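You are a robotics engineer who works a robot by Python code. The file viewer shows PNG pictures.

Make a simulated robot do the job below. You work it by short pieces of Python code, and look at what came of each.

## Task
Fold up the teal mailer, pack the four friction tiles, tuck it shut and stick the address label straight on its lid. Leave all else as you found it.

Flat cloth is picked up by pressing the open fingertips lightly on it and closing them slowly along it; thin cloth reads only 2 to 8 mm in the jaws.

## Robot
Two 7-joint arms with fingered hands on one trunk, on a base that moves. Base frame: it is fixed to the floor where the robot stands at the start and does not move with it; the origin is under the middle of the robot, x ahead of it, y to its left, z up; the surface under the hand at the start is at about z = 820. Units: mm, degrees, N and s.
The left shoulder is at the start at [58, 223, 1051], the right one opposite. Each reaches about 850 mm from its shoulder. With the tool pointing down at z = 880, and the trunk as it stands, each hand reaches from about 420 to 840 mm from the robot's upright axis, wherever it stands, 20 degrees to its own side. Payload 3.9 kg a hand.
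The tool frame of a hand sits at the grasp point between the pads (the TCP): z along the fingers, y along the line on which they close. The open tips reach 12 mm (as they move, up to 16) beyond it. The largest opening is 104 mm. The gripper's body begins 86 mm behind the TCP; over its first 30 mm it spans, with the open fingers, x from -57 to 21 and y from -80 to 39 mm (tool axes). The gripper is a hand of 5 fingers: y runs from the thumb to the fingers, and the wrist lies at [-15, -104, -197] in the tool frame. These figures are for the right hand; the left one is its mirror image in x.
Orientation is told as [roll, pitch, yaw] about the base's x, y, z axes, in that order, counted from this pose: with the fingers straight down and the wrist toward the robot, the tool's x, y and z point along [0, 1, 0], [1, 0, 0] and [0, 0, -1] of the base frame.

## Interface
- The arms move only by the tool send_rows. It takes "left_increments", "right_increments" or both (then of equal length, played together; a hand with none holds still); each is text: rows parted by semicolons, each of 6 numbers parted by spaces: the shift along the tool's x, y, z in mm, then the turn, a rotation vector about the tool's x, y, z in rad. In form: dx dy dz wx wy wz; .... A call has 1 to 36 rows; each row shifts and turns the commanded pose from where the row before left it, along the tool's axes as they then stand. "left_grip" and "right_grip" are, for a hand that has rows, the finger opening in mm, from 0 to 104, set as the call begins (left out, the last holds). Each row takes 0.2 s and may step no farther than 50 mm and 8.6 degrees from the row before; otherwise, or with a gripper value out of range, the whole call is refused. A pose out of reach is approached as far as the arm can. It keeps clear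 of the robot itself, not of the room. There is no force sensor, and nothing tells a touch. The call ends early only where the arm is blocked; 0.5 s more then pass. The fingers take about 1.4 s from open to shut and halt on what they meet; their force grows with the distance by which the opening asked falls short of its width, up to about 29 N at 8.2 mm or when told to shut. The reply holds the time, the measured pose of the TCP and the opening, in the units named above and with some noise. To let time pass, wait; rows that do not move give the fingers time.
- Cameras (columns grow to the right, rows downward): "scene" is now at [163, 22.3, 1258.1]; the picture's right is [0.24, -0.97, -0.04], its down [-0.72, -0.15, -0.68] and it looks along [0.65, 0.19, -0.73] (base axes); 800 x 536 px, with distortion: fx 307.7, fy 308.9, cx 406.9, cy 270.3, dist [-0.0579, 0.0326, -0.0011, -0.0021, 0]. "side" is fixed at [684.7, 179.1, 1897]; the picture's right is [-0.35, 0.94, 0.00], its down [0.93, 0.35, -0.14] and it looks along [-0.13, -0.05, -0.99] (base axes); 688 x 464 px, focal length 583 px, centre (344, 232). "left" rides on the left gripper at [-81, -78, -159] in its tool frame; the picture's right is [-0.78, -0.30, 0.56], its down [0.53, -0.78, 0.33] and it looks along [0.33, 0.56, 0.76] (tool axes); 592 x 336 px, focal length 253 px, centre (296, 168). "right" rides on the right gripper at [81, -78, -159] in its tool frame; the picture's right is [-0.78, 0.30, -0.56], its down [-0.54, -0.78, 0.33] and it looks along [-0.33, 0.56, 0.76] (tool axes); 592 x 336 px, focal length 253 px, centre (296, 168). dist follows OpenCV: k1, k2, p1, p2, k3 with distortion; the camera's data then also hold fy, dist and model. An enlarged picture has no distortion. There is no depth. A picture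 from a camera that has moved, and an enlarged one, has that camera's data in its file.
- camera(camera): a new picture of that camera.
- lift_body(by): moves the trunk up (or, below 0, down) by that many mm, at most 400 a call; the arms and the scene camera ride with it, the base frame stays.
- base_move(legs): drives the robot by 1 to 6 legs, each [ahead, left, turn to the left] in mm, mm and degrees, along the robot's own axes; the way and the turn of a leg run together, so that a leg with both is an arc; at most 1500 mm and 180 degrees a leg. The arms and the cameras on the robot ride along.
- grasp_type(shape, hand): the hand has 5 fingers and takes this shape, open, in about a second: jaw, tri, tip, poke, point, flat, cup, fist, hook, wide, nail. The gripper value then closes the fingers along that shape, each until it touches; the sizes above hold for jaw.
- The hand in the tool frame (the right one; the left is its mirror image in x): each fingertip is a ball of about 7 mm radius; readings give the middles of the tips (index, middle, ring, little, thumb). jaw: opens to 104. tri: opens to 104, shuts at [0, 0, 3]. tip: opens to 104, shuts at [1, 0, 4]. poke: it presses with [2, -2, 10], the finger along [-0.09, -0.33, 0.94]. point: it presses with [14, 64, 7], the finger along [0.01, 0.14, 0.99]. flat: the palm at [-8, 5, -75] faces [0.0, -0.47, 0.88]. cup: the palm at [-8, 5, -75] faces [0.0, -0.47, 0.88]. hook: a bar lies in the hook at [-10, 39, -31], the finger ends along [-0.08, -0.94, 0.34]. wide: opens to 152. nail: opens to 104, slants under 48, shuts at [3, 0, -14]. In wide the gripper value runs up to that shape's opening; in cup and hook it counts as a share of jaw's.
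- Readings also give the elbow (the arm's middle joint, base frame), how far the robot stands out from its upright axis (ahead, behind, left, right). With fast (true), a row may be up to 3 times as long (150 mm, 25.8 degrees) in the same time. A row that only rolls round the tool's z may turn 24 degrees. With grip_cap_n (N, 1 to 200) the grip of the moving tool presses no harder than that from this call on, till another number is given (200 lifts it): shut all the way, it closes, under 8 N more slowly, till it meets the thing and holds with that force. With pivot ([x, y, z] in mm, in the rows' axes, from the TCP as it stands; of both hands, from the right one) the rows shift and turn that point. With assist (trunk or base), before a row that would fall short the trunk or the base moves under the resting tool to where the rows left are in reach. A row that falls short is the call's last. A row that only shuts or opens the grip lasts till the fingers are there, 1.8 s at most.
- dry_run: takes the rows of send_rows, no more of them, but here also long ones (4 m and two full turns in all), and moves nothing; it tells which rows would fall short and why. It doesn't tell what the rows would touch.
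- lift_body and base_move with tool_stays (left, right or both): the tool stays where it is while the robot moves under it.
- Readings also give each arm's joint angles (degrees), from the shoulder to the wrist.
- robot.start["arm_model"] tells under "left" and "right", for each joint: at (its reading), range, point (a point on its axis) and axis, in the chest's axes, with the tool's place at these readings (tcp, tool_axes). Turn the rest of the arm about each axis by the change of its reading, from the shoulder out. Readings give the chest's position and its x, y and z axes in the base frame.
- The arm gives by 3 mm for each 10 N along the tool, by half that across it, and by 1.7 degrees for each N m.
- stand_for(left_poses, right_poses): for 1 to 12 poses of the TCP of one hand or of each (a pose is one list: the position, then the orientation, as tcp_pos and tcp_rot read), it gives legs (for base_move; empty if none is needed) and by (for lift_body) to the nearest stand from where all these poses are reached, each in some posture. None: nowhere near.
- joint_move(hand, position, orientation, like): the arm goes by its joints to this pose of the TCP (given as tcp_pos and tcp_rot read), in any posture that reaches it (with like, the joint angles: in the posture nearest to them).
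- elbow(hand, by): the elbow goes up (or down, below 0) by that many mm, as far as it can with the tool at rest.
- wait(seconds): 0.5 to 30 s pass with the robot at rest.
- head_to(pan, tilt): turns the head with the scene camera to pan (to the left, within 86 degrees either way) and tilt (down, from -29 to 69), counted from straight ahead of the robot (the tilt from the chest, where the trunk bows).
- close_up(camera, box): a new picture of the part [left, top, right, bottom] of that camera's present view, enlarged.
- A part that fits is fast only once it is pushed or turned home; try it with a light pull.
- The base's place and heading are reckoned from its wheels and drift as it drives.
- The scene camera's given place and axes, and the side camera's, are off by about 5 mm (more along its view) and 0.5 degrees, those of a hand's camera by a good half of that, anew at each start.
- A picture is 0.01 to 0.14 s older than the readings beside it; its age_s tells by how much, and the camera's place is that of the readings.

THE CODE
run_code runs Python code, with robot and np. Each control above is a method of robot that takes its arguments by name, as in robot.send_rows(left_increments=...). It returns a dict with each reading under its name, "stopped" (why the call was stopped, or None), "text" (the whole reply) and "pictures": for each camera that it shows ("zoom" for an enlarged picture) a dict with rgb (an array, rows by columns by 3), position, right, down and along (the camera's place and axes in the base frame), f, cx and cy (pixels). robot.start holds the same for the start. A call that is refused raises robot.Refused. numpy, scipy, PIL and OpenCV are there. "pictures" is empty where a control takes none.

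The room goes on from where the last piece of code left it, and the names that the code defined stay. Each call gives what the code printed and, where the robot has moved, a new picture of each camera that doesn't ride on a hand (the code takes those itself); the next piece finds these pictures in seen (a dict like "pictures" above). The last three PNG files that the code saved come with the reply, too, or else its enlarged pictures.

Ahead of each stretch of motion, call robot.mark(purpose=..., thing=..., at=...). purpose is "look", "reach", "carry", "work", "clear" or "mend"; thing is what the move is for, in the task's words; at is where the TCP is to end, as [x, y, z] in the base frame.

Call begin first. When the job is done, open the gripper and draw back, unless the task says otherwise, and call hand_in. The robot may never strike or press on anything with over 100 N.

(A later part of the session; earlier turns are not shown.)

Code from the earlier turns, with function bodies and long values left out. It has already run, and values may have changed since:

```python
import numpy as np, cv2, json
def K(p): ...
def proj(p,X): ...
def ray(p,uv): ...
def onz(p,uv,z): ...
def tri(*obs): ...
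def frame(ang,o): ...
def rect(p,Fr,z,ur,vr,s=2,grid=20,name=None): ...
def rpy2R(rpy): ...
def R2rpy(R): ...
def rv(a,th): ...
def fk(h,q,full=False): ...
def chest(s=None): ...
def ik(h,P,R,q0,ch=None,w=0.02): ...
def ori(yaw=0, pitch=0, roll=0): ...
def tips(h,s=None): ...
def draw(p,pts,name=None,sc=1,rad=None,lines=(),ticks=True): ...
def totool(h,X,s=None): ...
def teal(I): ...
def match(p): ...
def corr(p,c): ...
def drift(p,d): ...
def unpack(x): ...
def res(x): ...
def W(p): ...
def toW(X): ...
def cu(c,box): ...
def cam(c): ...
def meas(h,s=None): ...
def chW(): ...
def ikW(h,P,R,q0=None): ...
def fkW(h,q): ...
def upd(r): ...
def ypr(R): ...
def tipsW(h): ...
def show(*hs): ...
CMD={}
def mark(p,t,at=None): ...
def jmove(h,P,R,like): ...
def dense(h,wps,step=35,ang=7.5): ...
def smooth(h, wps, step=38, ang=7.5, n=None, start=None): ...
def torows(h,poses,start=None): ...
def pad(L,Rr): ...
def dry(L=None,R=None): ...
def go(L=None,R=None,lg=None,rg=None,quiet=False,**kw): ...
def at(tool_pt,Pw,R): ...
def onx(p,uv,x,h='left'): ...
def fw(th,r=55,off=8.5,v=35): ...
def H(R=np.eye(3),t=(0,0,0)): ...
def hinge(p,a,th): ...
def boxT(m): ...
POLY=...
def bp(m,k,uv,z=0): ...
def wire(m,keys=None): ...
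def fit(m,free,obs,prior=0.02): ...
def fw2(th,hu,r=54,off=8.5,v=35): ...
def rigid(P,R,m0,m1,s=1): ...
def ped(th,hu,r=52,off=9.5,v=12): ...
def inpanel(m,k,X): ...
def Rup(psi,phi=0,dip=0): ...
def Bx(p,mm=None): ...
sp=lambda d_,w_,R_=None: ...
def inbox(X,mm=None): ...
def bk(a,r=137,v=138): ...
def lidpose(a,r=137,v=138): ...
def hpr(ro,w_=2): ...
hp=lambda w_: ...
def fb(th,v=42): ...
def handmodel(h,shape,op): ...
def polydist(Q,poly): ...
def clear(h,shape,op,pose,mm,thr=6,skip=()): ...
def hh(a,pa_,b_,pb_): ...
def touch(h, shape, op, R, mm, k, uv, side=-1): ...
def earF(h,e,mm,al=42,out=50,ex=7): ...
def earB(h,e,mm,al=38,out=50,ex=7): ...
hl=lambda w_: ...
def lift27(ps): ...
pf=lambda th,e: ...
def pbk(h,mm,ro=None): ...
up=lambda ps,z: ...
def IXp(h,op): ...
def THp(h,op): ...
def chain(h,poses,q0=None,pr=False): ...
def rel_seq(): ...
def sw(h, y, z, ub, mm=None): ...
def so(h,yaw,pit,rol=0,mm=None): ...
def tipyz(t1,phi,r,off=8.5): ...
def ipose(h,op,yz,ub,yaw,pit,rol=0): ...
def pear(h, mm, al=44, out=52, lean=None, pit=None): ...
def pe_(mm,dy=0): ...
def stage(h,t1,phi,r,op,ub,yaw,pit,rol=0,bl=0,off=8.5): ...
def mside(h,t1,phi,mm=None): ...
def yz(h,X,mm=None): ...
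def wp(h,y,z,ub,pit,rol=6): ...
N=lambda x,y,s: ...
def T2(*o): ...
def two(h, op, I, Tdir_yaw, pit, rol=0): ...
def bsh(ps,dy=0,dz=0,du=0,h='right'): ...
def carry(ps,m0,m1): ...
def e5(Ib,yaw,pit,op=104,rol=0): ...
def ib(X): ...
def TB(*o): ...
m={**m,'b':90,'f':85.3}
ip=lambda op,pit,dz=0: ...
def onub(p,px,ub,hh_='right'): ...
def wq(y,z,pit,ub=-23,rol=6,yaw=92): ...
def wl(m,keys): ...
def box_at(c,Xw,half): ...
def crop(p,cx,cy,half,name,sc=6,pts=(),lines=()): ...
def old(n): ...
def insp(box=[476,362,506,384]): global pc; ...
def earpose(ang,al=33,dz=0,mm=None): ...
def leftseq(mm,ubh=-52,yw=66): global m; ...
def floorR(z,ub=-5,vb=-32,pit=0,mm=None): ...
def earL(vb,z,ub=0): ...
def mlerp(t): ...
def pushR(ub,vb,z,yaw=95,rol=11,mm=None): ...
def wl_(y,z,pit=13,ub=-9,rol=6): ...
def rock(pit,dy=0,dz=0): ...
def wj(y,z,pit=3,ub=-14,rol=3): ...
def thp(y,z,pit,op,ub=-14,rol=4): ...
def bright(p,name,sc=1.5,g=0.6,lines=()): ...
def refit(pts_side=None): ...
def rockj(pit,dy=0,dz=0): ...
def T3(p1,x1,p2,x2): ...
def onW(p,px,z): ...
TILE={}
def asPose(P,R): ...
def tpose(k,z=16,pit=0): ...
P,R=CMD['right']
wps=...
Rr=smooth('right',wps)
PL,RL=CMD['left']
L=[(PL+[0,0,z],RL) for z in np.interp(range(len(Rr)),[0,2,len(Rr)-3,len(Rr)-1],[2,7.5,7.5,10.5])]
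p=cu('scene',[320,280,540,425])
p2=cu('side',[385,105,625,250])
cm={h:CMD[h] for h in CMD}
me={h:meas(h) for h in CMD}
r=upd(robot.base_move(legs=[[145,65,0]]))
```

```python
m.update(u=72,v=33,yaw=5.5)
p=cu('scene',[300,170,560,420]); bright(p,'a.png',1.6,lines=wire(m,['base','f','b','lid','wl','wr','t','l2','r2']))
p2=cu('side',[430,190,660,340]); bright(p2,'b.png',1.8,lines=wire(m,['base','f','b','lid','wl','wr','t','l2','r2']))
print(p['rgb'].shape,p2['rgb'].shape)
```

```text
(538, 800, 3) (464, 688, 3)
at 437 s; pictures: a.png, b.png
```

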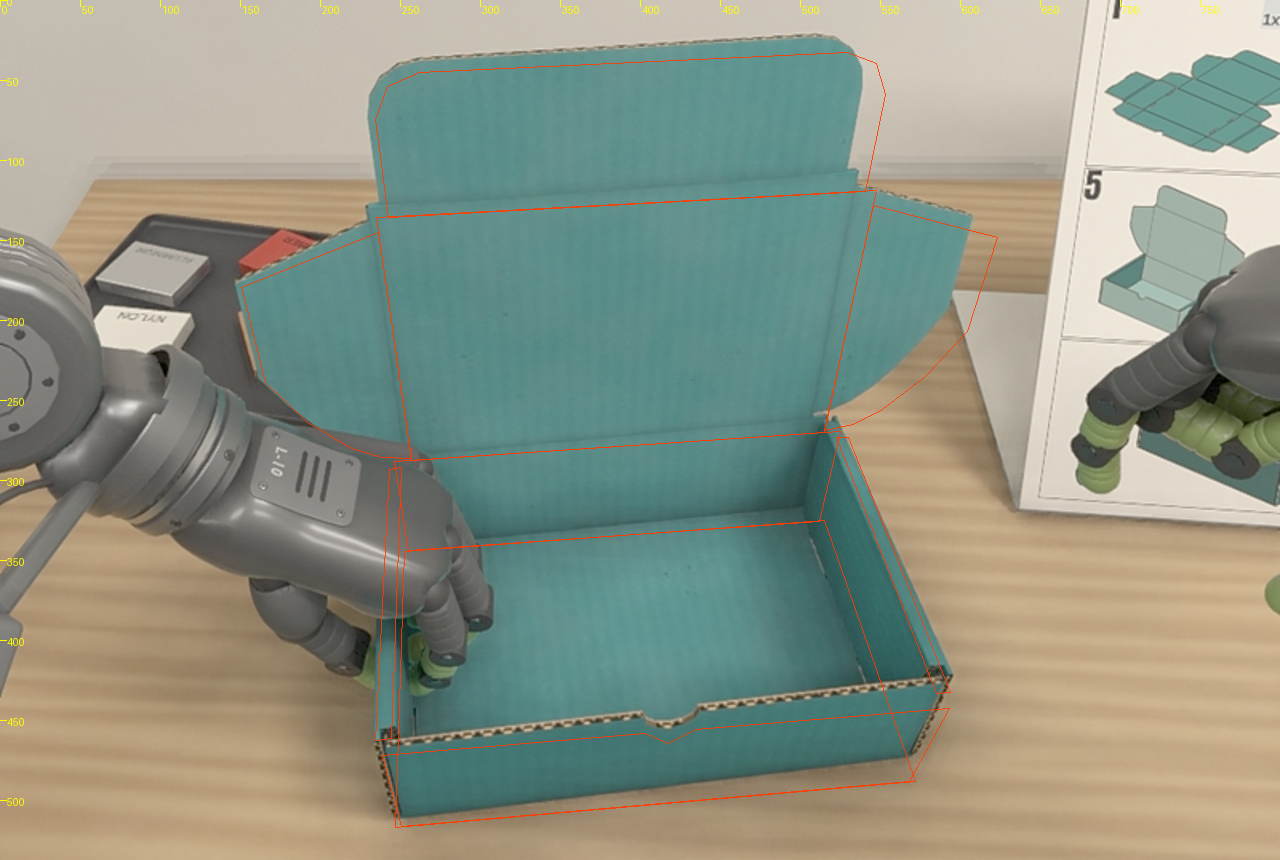

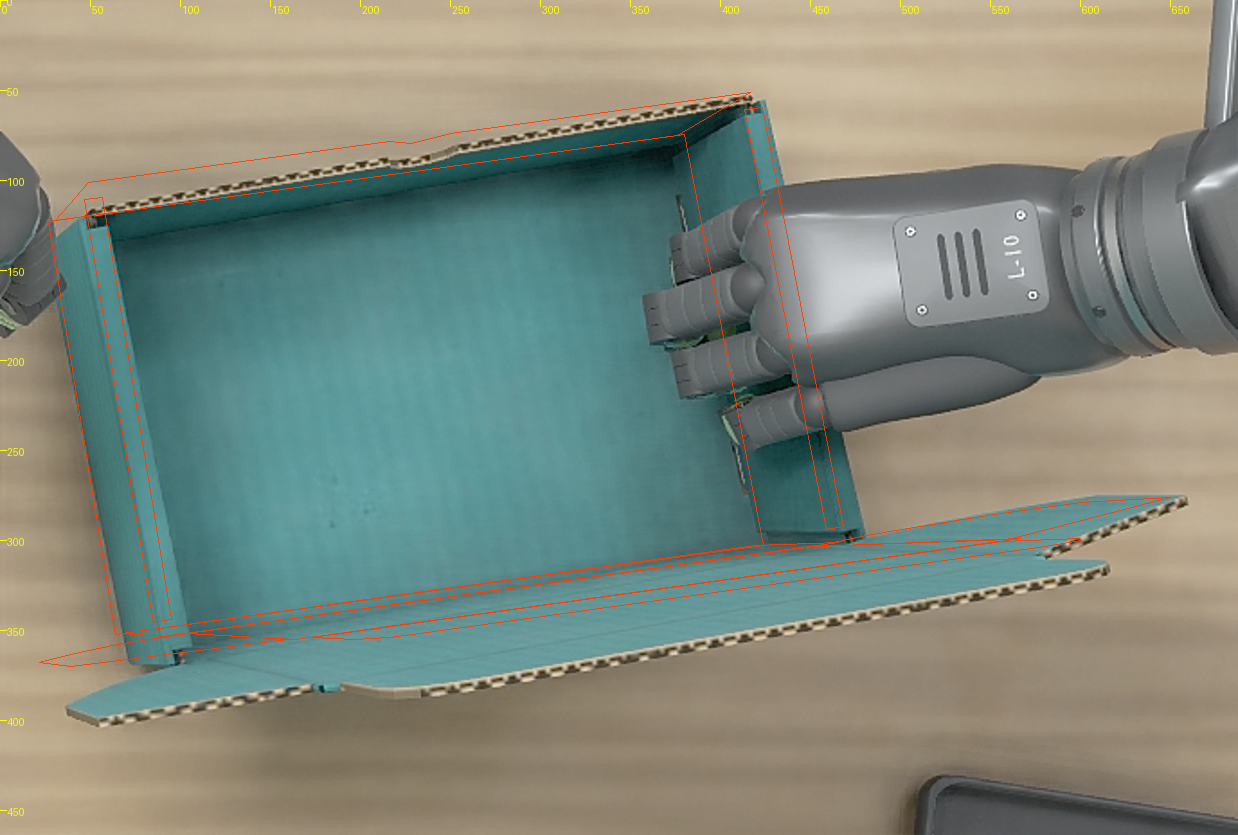

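```python
A=lambda *x:np.array(x,float)
obs=[(p,'f',(-139,110),A(388,745)/1.6),(p,'f',(-139,-110),A(940,680)/1.6),(p,'base',(-72,112.5),A(399,817)/1.6),(p,'base',(-72,-112.5),A(913,754)/1.6),
(p,'lid',(279,102),A(367,205)/1.6),(p,'lid',(279,-102),A(857,170)/1.6),(p,'wl',(252,160),A(237,283)/1.6),(p,'wr',(252,-160),A(971,216)/1.6),(p,'lid',(140,-102),A(815,418)/1.6)]
obs2=[(p2,'f',(-139,110),A(750,98)/1.8),(p2,'f',(-139,-110),A(90,214)/1.8),(p2,'wl',(252,160),A(1187,500)/1.8),(p2,'wr',(252,-160),A(100,724)/1.8)]
m1=fit(m,['u','v','w','yaw','pit','rol','lid'],obs)
m2=fit(m,['u','v','w','yaw','pit','rol','lid'],obs+obs2)
print([bp(m2,'base',c).round(1) for c in POLY['base']])
```

```text
{'u': 79.7, 'v': 33.7, 'w': 0.4, 'yaw': 7.1, 'pit': 0.4, 'rol': -0.5, 'lid': -2.0} res [0.47 1.18 0.83 1.   1.24 1.08 1.01 0.89 1.17]
{'u': 77.8, 'v': 34.7, 'w': 2.8, 'yaw': 7.8, 'pit': 0.7, 'rol': 0.1, 'lid': -1.0} res [0.5  2.08 1.42 0.64 0.94 0.4  2.06 1.08 2.34 0.45 0.57 1.99 1.66]
[array([ 21.7, -86.5,   3.5]), array([164.4, -67. ,   1.7]), array([133.9, 155.9,   2.1]), array([ -8.8, 136.4,   3.9])]
at 437 s; pictures: none, as the robot has not moved
```

```python
m0={**m,'u':79,'v':34,'yaw':7.4}; m1={**m,'u':78,'v':38,'yaw':0}
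ps=carry(CMD['left'],m0,m1); ps=up(ps,-2.5)
L=smooth('left',[ps],n=3)
print(dry(L))
mark('carry','teal mailer',ps[0]); go(L)
mark('clear','teal mailer',ps[0]); go([ps]*3,lg=48)
m.update(u=78,v=38,yaw=0,lid=-1.5)
p=cu('scene',[300,170,560,420]); bright(p,'a.png',1.6,lines=wire(m,['base','f','b','lid','wl','wr','t','l2','r2']))
p2=cu('side',[430,190,660,340]); bright(p2,'b.png',1.8)
p3=cam('left'); bright(p3,'c.png',2)
```

```text
every row is in reach
left fingertips at the last pose, as now bent (base frame): [[425.0, 523.0, 839.0], [440.0, 529.0, 840.0], [455.0, 534.0, 845.0], [469.0, 539.0, 857.0], [423.0, 543.0, 840.0]]
left P[ 61.8  149.86  21.9 ] ypr[-96.4   3.    2.9] open 9.5 q[ 106   48 -101  108  119  -51  -49] err[-3.26  0.52  3.3 ] [ 0. -0. -0.]
    tips I [ 55.59 138.6   18.76] M [ 71.38 138.57  21.17] R [ 87.84 137.7   24.46] L [102.39 136.08  37.94] T [ 61.77 155.22  20.29]
left P[ 62.08 149.74  22.3 ] ypr[-96.2   2.9   2.8] open 48.4 q[ 106   48 -101  108  119  -51  -49] err[-2.99  0.4   3.7 ] [0.11 0.09 0.19]
    tips I [ 52.59 118.92  19.8 ] M [ 70.11 118.15  20.19] R [ 86.06 114.37  25.51] L [ 98.93 112.62  38.49] T [ 65.72 181.72  17.27]
at 440 s; pictures: scene, side, a.png, b.png, c.png
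```

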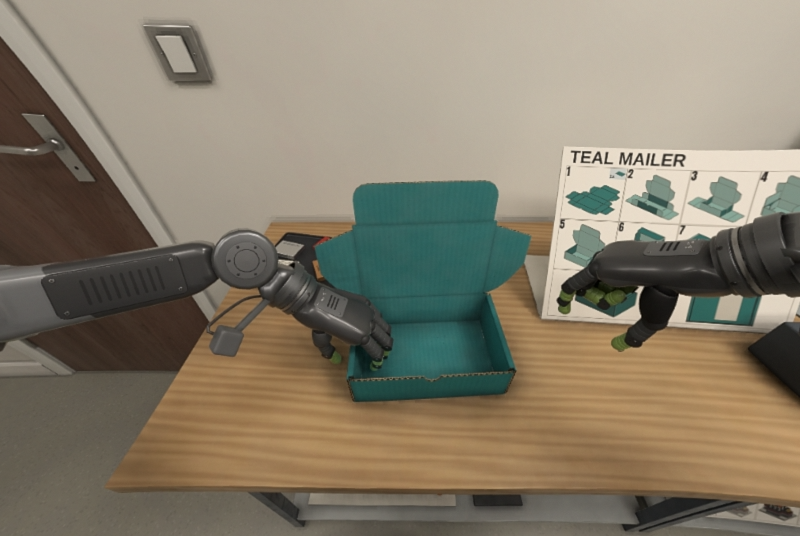

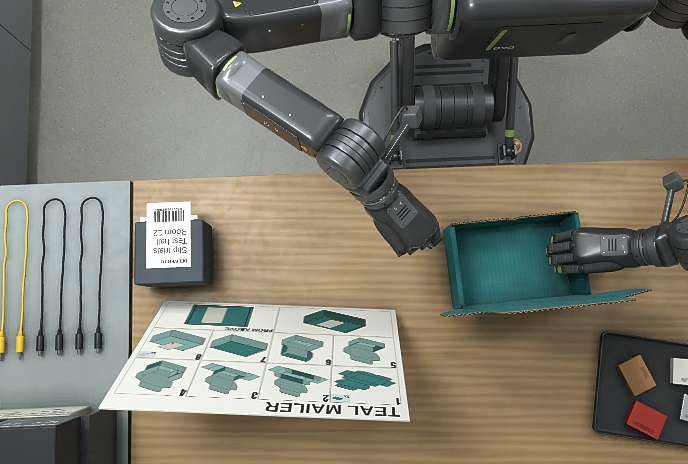

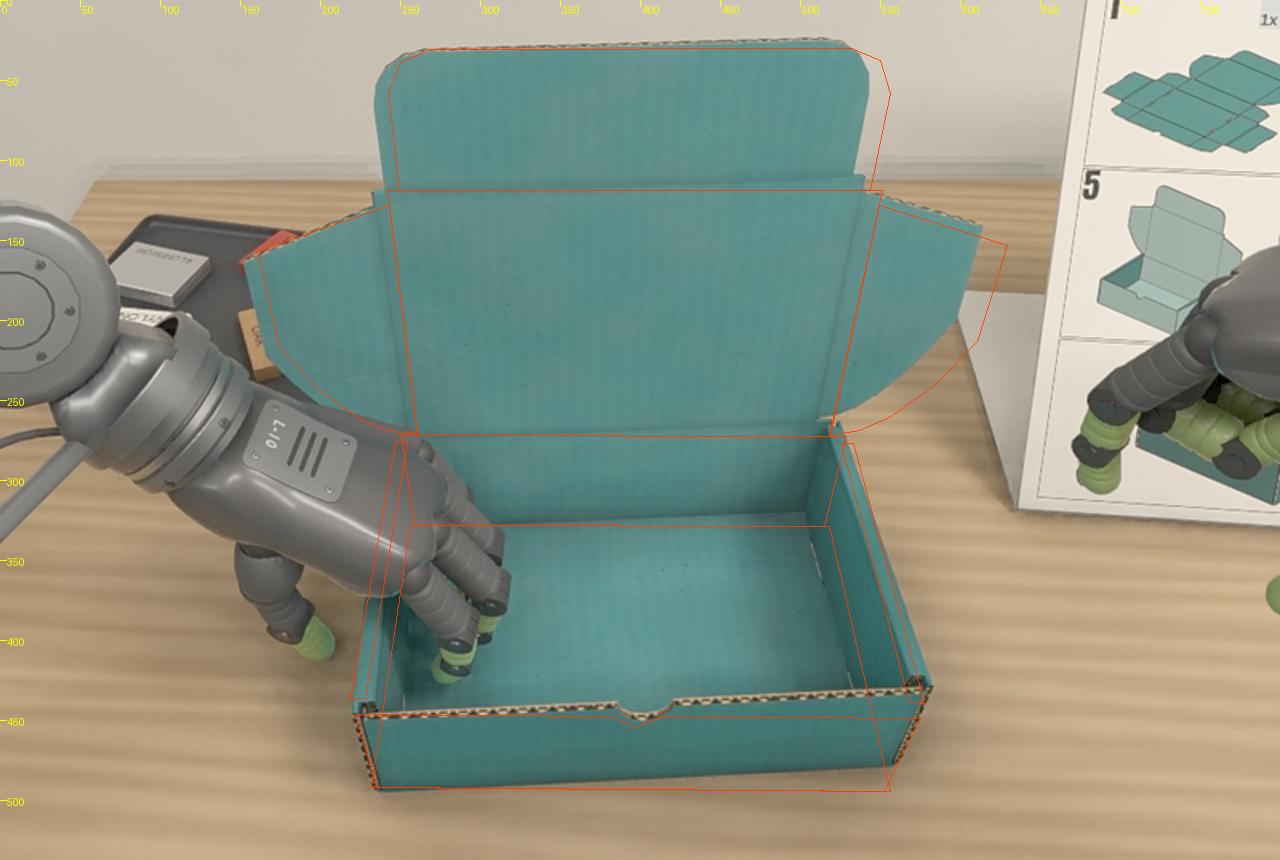

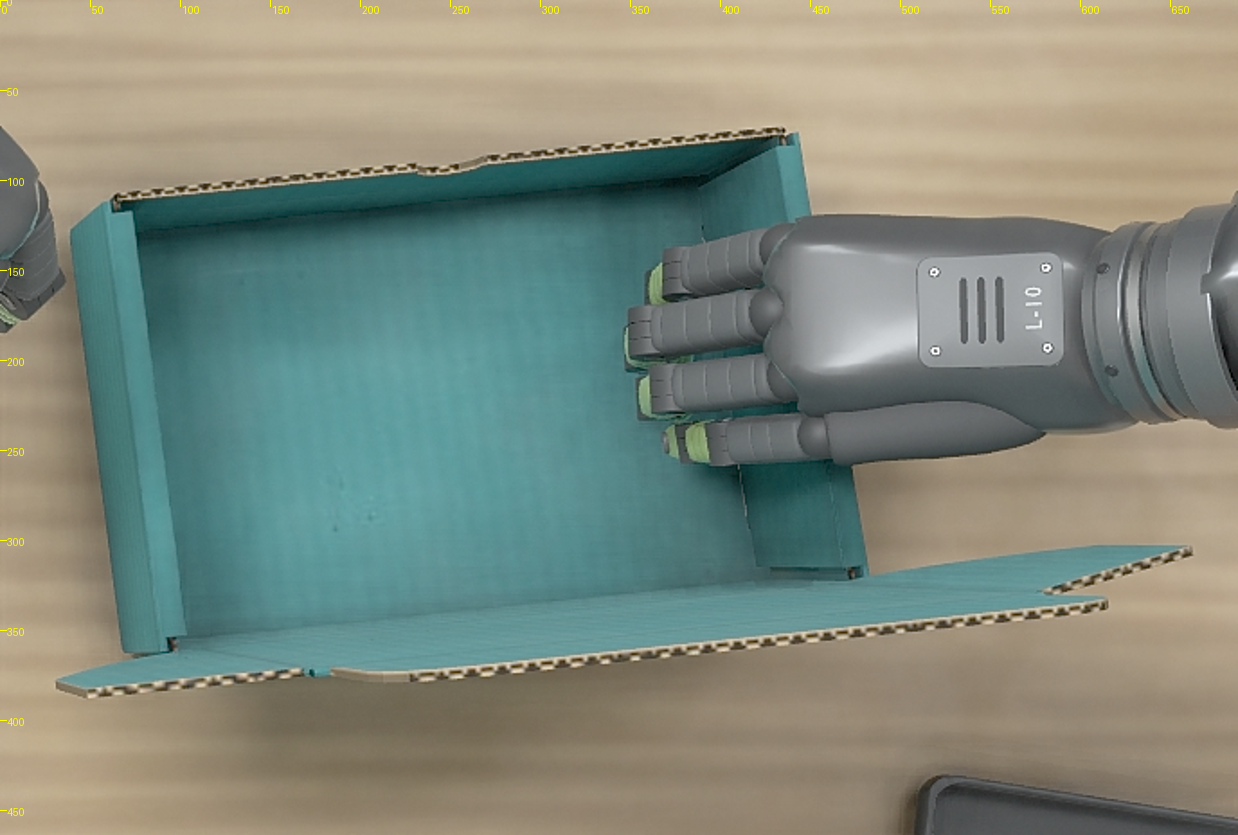

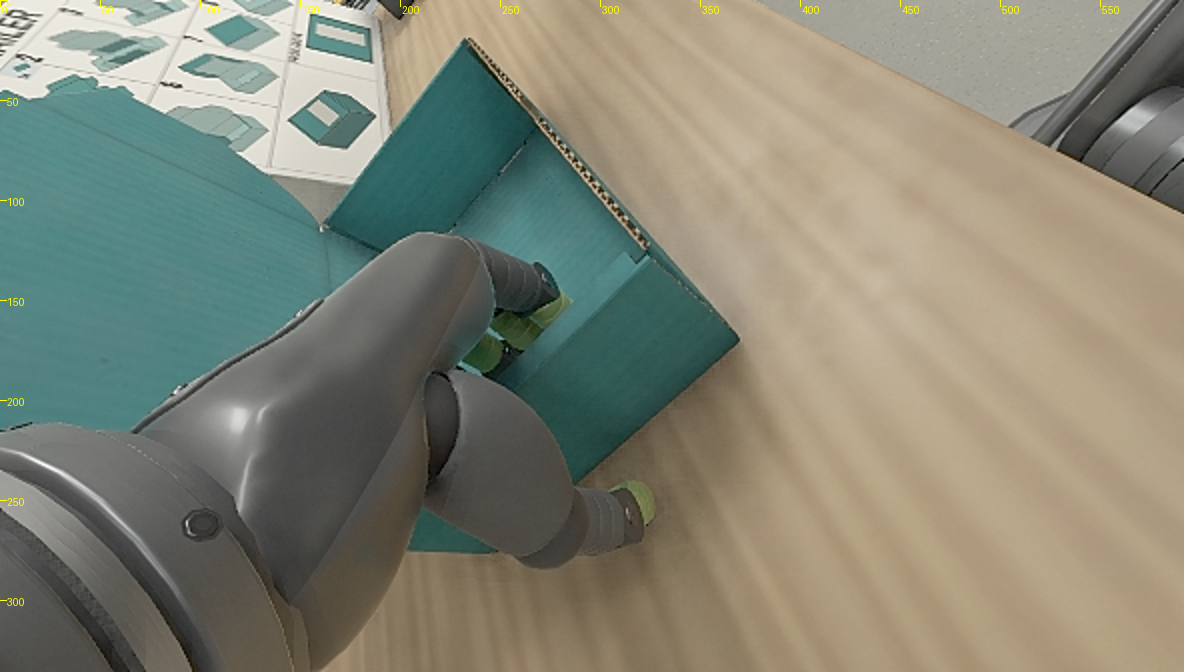

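```python
obs=[(p,'f',(-139,110),A(362,716)/1.6),(p,'f',(-139,-110),A(921,690)/1.6),(p,'base',(-72,112.5),A(376,790)/1.6),(p,'base',(-72,-112.5),A(897,766)/1.6),
(p,'lid',(279,102),A(373,191)/1.6),(p,'lid',(279,-102),A(864,176)/1.6),(p,'wl',(252,160),A(245,260)/1.6),(p,'wr',(252,-160),A(981,226)/1.6),(p,'lid',(140,-102),A(819,421)/1.6)]
obs2=[(p2,'f',(-139,110),A(783,131)/1.8),(p2,'f',(-139,-110),A(114,200)/1.8),(p2,'wl',(252,160),A(1191,550)/1.8),(p2,'wr',(252,-160),A(88,694)/1.8)]
m1=fit(m,['u','v','yaw','lid'],obs); m2=fit(m,['u','v','yaw','lid'],obs2); m=fit(m,['u','v','yaw','lid'],obs+obs2)
def tilepoly(k,z=14.6):
    c,y=TILE[k]; Rz=rv([0,0,1],y); return np.array([np.r_[c,z]+Rz@[a*22.25,b*30,0] for a,b in [(1,1),(1,-1),(-1,-1),(-1,1),(1,1)]])
p4=cu('side',[595,325,688,445]); bright(p4,'a.png',1.6,lines=[W(tilepoly(k)) for k in TILE])
p5=cu('scene',[255,220,345,290]); bright(p5,'b.png',1.4,lines=[W(tilepoly(k)) for k in TILE])
RIM=[(258,409),(426,375),(385,165),(214,187)]
def tclear(ps,op,k,left,shape='jaw'):
    nm,C,r=handmodel('left',shape,op); X=C@ps[1].T+ps[0]; out=[]
    for j in left:
        if j==k: continue
        c,y=TILE[j]; Q=(X-np.r_[c,8.6])@rv([0,0,1],y); d=np.linalg.norm(np.maximum(abs(Q)-[22.25,30,6],0),axis=1)-r; i=d.argmin(); out.append(f'{j}:{nm[i]}{d[i]:.0f}')
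    best=(99,'')
    for a,b in zip(RIM,RIM[1:]+RIM[:1]):
        a=np.r_[a,10];b=np.r_[b,10]; t=np.clip((X-a)@(b-a)/((b-a)@(b-a)),0,1); d=np.linalg.norm(X-a-np.outer(t,b-a),axis=1)-r-3; i=d.argmin(); best=min(best,(d[i],nm[i]))
    return ' '.join(out)+f' rim:{best[1]}{best[0]:.0f}'
left=['oak','rubber','nylon','alu']
for i,k in enumerate(left):
    c,y=TILE[k]; R=ori(y); ps=at([4,0,0],np.r_[c,16],R); print(k,tclear(ps,58,k,left[i:]))
```

```text
{'u': 83.1, 'v': 38.9, 'yaw': 3.3, 'lid': -1.6} res [0.77 0.56 1.21 2.49 0.61 0.5  1.28 1.22 1.84]
{'u': 81.9, 'v': 39.5, 'yaw': 4.0, 'lid': -0.8} res [0.99 0.68 1.11 0.73]
{'u': 82.6, 'v': 39.0, 'yaw': 3.5, 'lid': -1.3} res [1.42 0.67 1.63 2.31 1.13 0.84 1.05 1.05 2.21 1.21 0.49 3.73 1.58]
oak rubber:R11 nylon:T26 alu:T65 rim:I25
rubber nylon:T40 alu:T46 rim:M-7
nylon alu:M-4 rim:T-2
alu  rim:R8
at 440 s; pictures: a.png, b.png
```

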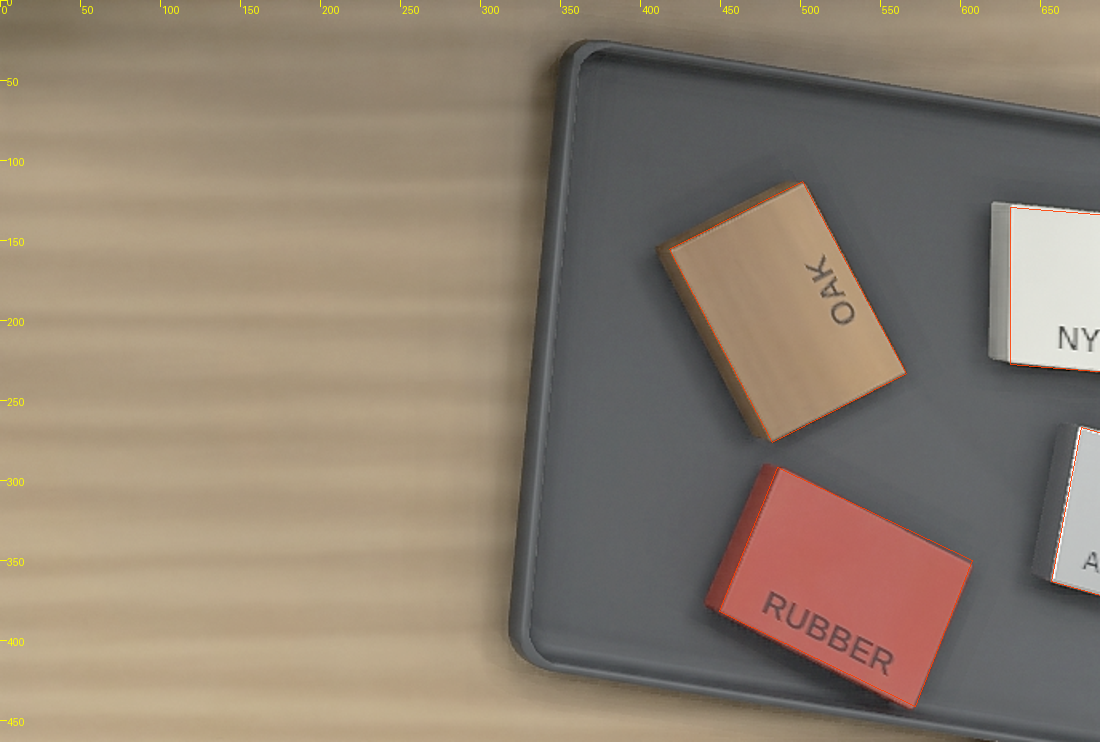

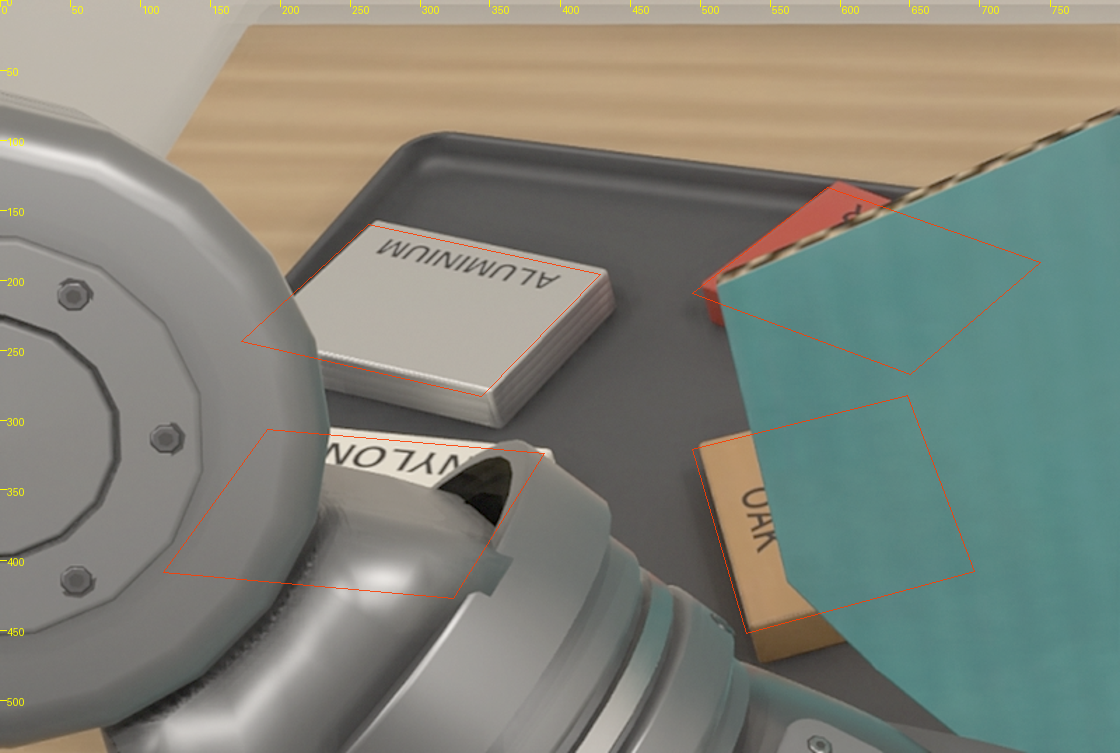

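```python
P,R=CMD['left']
c,y=TILE['oak']; Ro=ori(y)
hov=at([2,0,0],np.r_[c+[1.5,-0.5],72],Ro)
wps=[(P+[-2,2,45],R),(P+[-6,22,88],ori(-92,3,2)),(A(85,262,118),ori(-80,2,0)),(A(190,290,112),ori(-70,0,0)),hov]
L=smooth('left',wps,step=42)
for ps in L: print(ps[0].round(),clear('left','jaw',48,ps,m,thr=20))
print(dry(L))
```

```text
[ 64. 150.  42.] efl:I19 l2:I17(z-27) l3:I16
[ 61. 156.  83.] l1:I19 l2:I14 l3:I14
[ 60. 180. 109.] 
[ 69. 224. 116.] 
[ 84. 261. 118.] 
[115. 277. 117.] 
[160. 288. 114.] 
[201. 289. 110.] 
[238. 281. 100.] 
[273. 262.  83.] 
[291. 248.  72.] 
every row is in reach
left fingertips at the last pose, as now bent (base frame): [[615.0, 689.0, 891.0], [626.0, 702.0, 891.0], [639.0, 713.0, 895.0], [650.0, 722.0, 907.0], [573.0, 737.0, 892.0]]
at 440 s; pictures: scene, side
```

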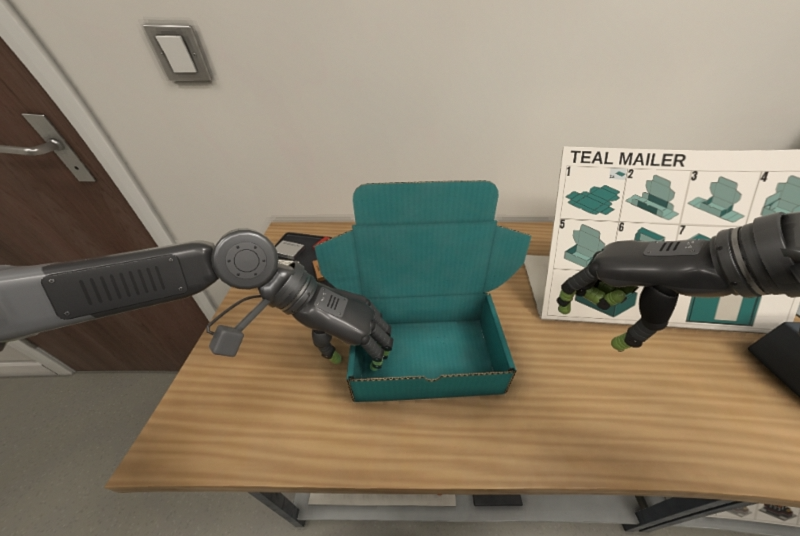

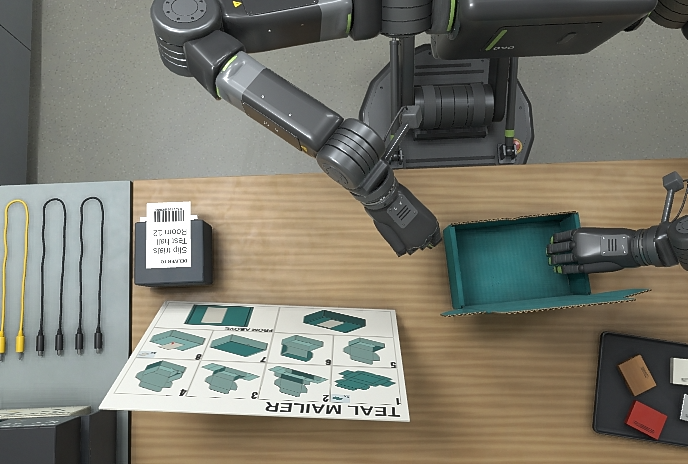

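```python
mark('reach','oak friction tile',hov[0]); go(L)
upd(robot.grasp_type(shape='tri',hand='left')); show('left')
def rimline(z=12): return W(np.array([np.r_[a,z] for a in RIM+RIM[:1]]))
pl=cam('left'); bright(pl,'a.png',2.2,lines=[W(tilepoly(k)) for k in TILE]+[rimline()])
ps_=cu('scene',[255,220,345,290]); bright(ps_,'b.png',1.2,lines=[W(tilepoly(k)) for k in TILE])
pb=cu('scene',[335,290,425,400]); bright(pb,'c.png',1.3)
```

```text
left P[289.36 249.68  73.8 ] ypr[-66.6  -0.3  -0.2] open 48.4 q[107  30 -97  49 126 -68 -53] err[-1.98  1.83  1.8 ] [ 0.2   0.3  -0.04]
    tips I [296.07 218.28  69.86] M [311.69 226.24  69.4 ] R [327.77 230.67  73.73] L [340.72 235.11  85.98] T [276.48 279.42  70.57]
left P[289.3  250.03  73.7 ] ypr[-66.6  -0.3  -0.1] open 96.3 q[107  30 -97  49 126 -67 -53] err[-2.05  2.18  1.7 ] [ 0.24  0.21 -0.04]
    tips I [305.08 193.9   70.71] M [320.27 199.83  69.48] R [309.9  266.6  125.59] L [318.59 271.97 131.78] T [266.1  302.87  72.6 ]
at 444 s; pictures: scene, side, a.png, b.png, c.png
```

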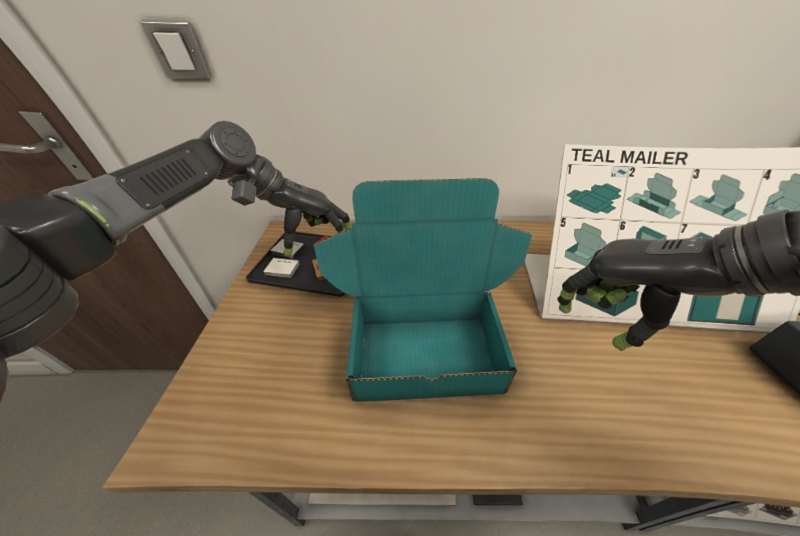

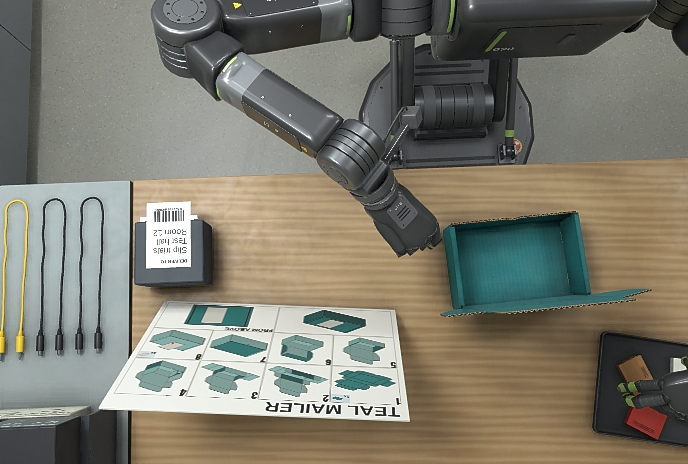

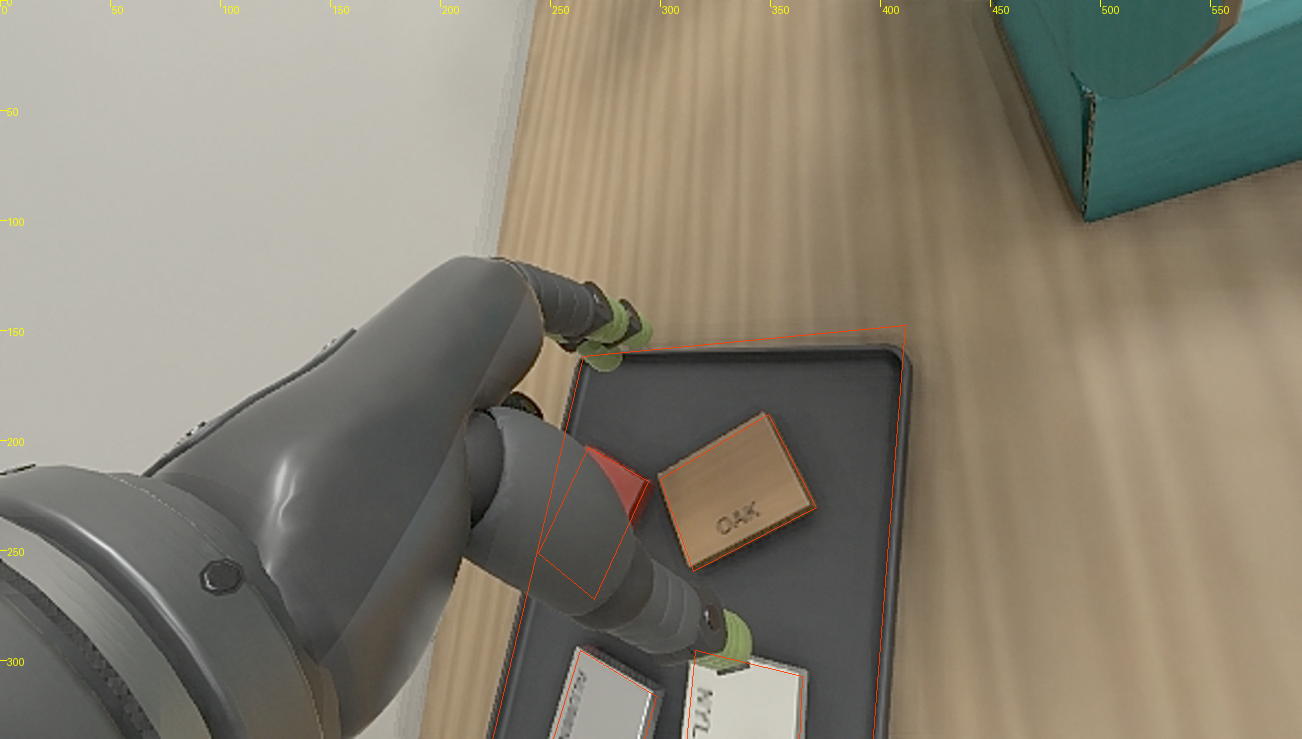

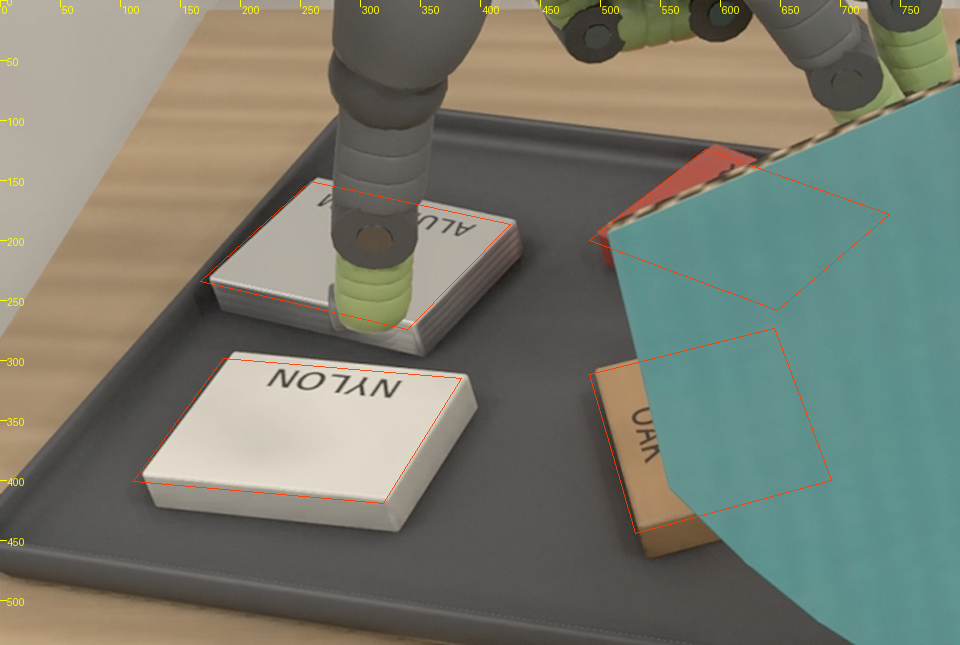

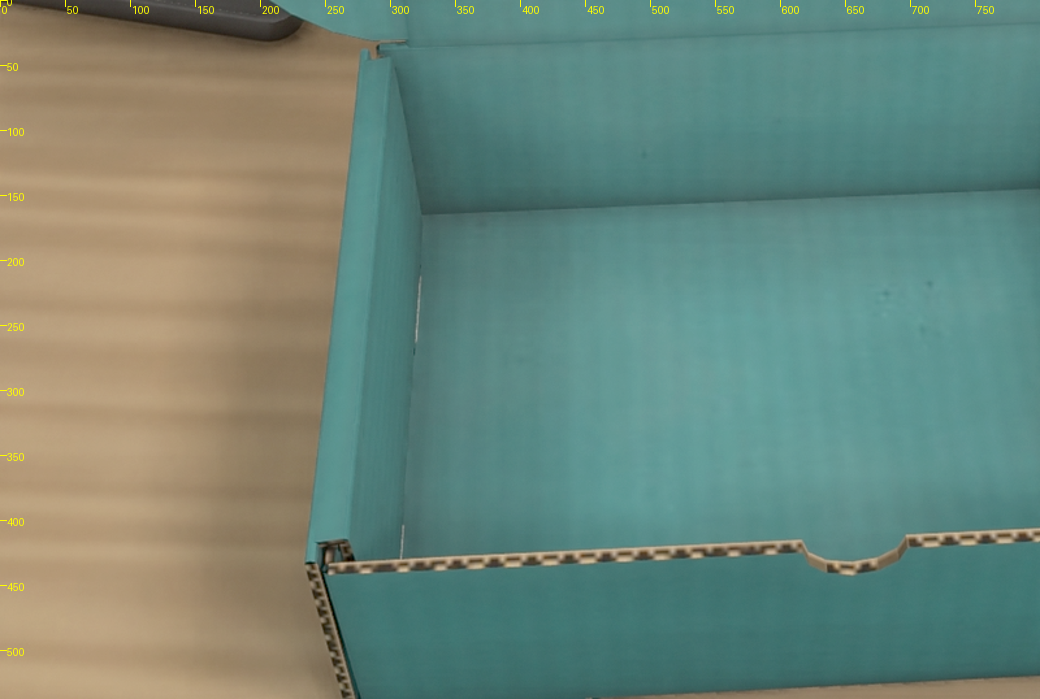

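```python
CMD['left']=(A(289.3,249.9,73.7),CMD['left'][1])
c,y=TILE['oak']; Ro=ori(y)
pk=at([2,0,0],np.r_[c+[1.0,-0.5],17],Ro)
L=dense('left',[(pk[0]+[0,0,44],Ro,1),(pk[0]+[0,0,24],Ro,1),(pk[0]+[0,0,8],Ro,1),(pk[0],Ro,1)])
mark('reach','oak friction tile',pk[0]); go(L,lg=58)
go([pk],lg=0,grip_cap_n=15)
def place_path(vb,z,xoff=2,ub=-2,start=None):
    P,R=start or CMD['left']; y0=ypr(R)[0]; y1=m['yaw']; Rp=ori(y1)
    pl=at([xoff,0,0],Bx([ub,vb,z]),Rp); f=lambda t:ori(y0+(y1-y0)*t)
    wps=[(P+[0,0,22],R),(A(P[0]*0.55+95,max(P[1],262)*0.6+112,88),f(0.15)),(A(135,275,116),f(0.4)),(A(72,200,118),f(0.7)),(pl[0]*[1,1,0]+[-3,14,104],f(0.97)),(pl[0]*[1,1,0]+[0,0,z+30],Rp),pl]
    return smooth('left',wps,step=44,start=start),pl
L,pl=place_path(-36,17.5)
for ps in L: print(ps[0].round(),ypr(ps[1]),clear('left','tri',45,ps,m,thr=20))
print(clear('left','tri',58,pl,m,thr=20)); print(dry(L))
p=cam('left'); bright(p,'a.png',2)
```

```text
left P[290.21 246.28  18.  ] ypr[-66.6  -0.3  -0.1] open 54.4 q[102  30 -99  50 126 -62 -56] err[-0.63 -1.57  1.  ] [ 0.24  0.21 -0.04]
    tips I [296.25 210.67  13.93] M [312.33 218.07  13.8 ] R [310.81 262.39  73.99] L [320.4  269.45  79.29] T [276.89 276.06  14.47]
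left P[290.11 246.54  18.1 ] ypr[-66.6  -0.3  -0.1] open 38.3 q[102  30 -99  50 126 -62 -56] err[-0.74 -1.3   1.1 ] [ 0.24  0.21 -0.04]
    tips I [291.85 218.33  13.98] M [307.69 226.29  12.95] R [309.53 263.86  79.  ] L [320.9  267.33  85.37] T [279.12 272.42  15.55]
[291. 248.  38.] [-66.56  -0.     0.  ] 
[276. 260.  71.] [-60.61  -0.     0.  ] 
[248. 270.  92.] [-54.66  -0.     0.  ] 
[210. 273. 104.] [-49.31  -0.     0.  ] 
[169. 274. 112.] [-43.95  -0.     0.  ] 
[135. 275. 116.] [-38.6  -0.    0. ] 
[109. 264. 117.] [-32.18  -0.     0.  ] 
[ 86. 239. 118.] [-25.76  -0.     0.  ] wl:M15(z-36)
[ 73. 208. 118.] [-19.33  -0.     0.  ] wl:M14(z-36)
[ 72. 176. 118.] [-14.76  -0.     0.  ] wl:M18(z-36)
[ 74. 133. 116.] [-10.92  -0.     0.  ] 
[ 75.  87. 114.] [-7.08 -0.    0.  ] 
[ 77.  46. 110.] [-3.24 -0.    0.  ] 
[ 80.  18. 105.] [ 0.6 -0.   0. ] 
[82.  5. 81.] [ 2.47 -0.    0.  ] lid:M19(z-36)
[83.  1. 38.] [ 3.5 -0.   0. ] b:M17(z-36) lid:M16(z-36)
[83.  1. 18.] [ 3.5 -0.   0. ] base:M5 b:M16(z-36) table:M7
base:M4 b:M13(z-37) lid:M18(z-37) table:M6
every row is in reach
left fingertips at the last pose, as now bent (base frame): [[530.0, 409.0, 835.0], [523.0, 424.0, 835.0], [485.0, 424.0, 900.0], [480.0, 434.0, 906.0], [477.0, 393.0, 836.0]]
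at 447 s; pictures: scene, side, a.png
```

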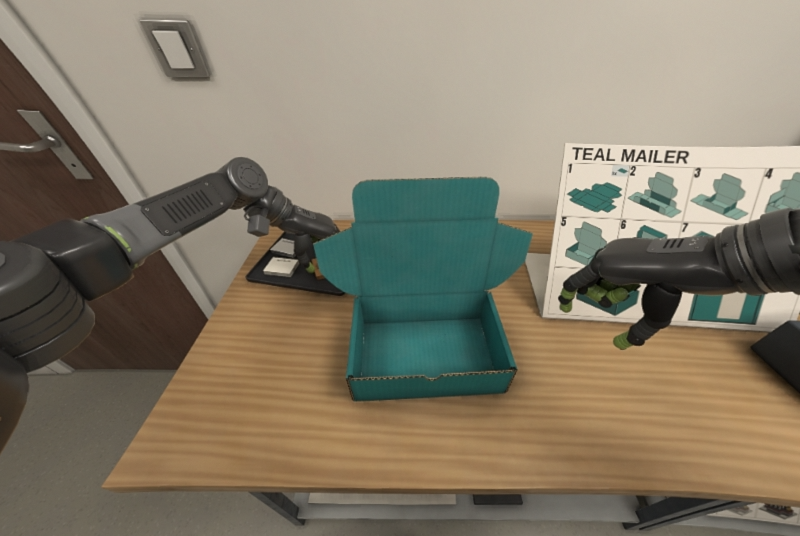

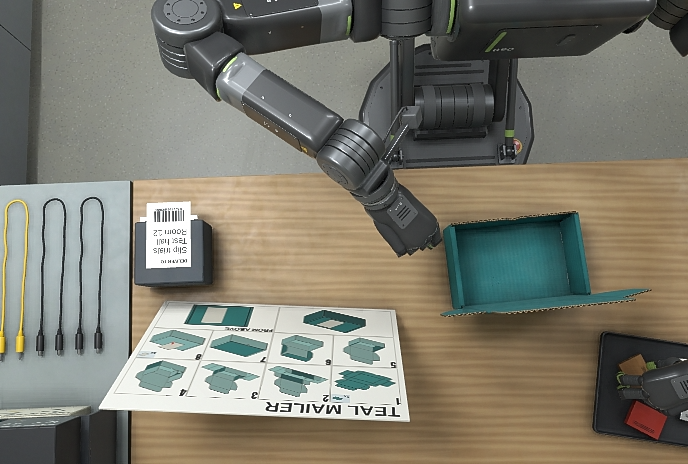

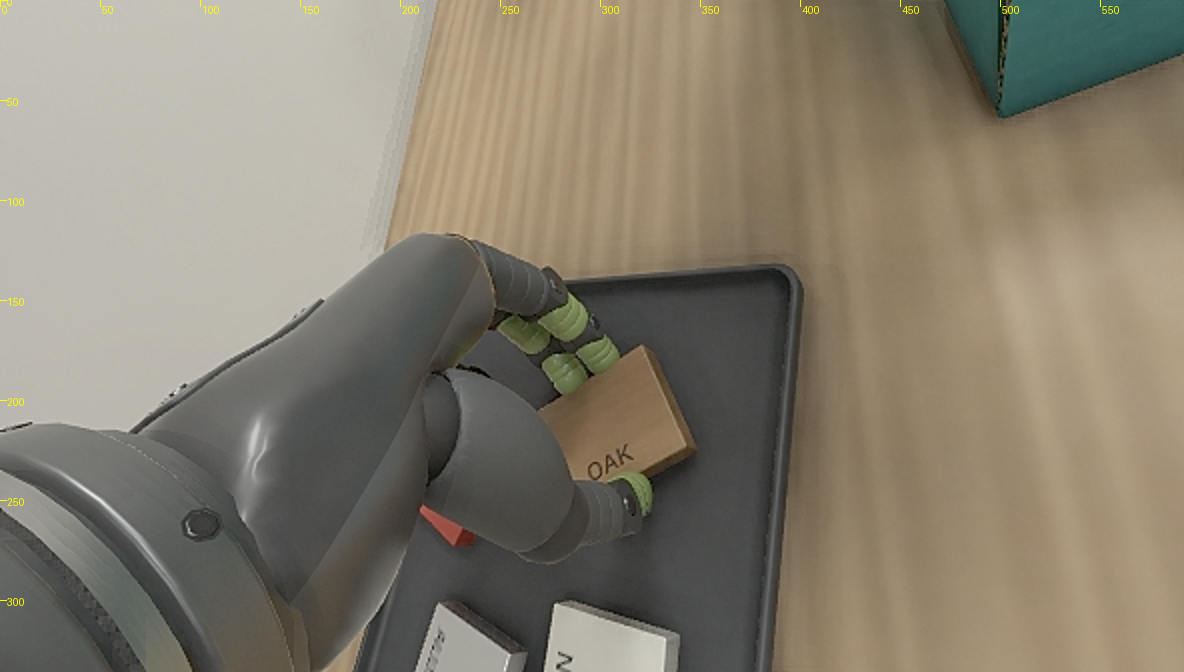

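```python
def place_path(vb,z,xoff=2,ub=0,start=None,dyaw=0):
    P,R=start or CMD['left']; y0=ypr(R)[0]; y1=m['yaw']+dyaw; Rp=ori(y1)
    pl=at([xoff,0,0],Bx([ub,vb,z]),Rp); f=lambda t:ori(y0+(y1-y0)*t)
    wps=[(P+[0,0,22],R),(A(P[0]*0.55+95,max(P[1],262)*0.6+116,88),f(0.15)),(A(128,282,116),f(0.4)),(A(60,200,118),f(0.7)),(pl[0]*[1,1,0]+[-5,14,104],f(0.97)),(pl[0]*[1,1,0]+[0,0,z+30],Rp),(pl[0]+[0,0,5],Rp)]
    return smooth('left',wps,step=46,start=start)+[pl],pl
L,pl=place_path(-36,17.0)
print([clear('left','tri',45,ps,m,thr=15) for ps in L]); print(dry(L)[:60])
mark('carry','oak friction tile',pl[0]); go(L)
p=cu('scene',[335,290,525,410]); bright(p,'a.png',1.4)
p3=cam('left'); bright(p3,'b.png',2)
```

```text
['', '', '', '', '', '', '', '', '', '', '', '', '', '', '', 'lid:M15(z-36)', 'base:M9 b:M14(z-36) table:M11', 'base:M4 b:M14(z-36) table:M6']
every row is in reach
left fingertips at the last pose, as n
left P[84.42  0.31 17.7 ] ypr[ 3.2 -0.4 -0.2] open 37.4 q[ 123    2 -115  107   69  -72  114] err[-0.5  -0.76  0.7 ] [-0.22  0.39 -0.3 ]
    tips I [111.48  -7.8   13.55] M [109.49   9.81  12.49] R [79.77 25.52 84.14] L [76.88 36.6  88.81] T [56.33 -1.07 15.2 ]
at 451 s; pictures: scene, side, a.png, b.png
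```

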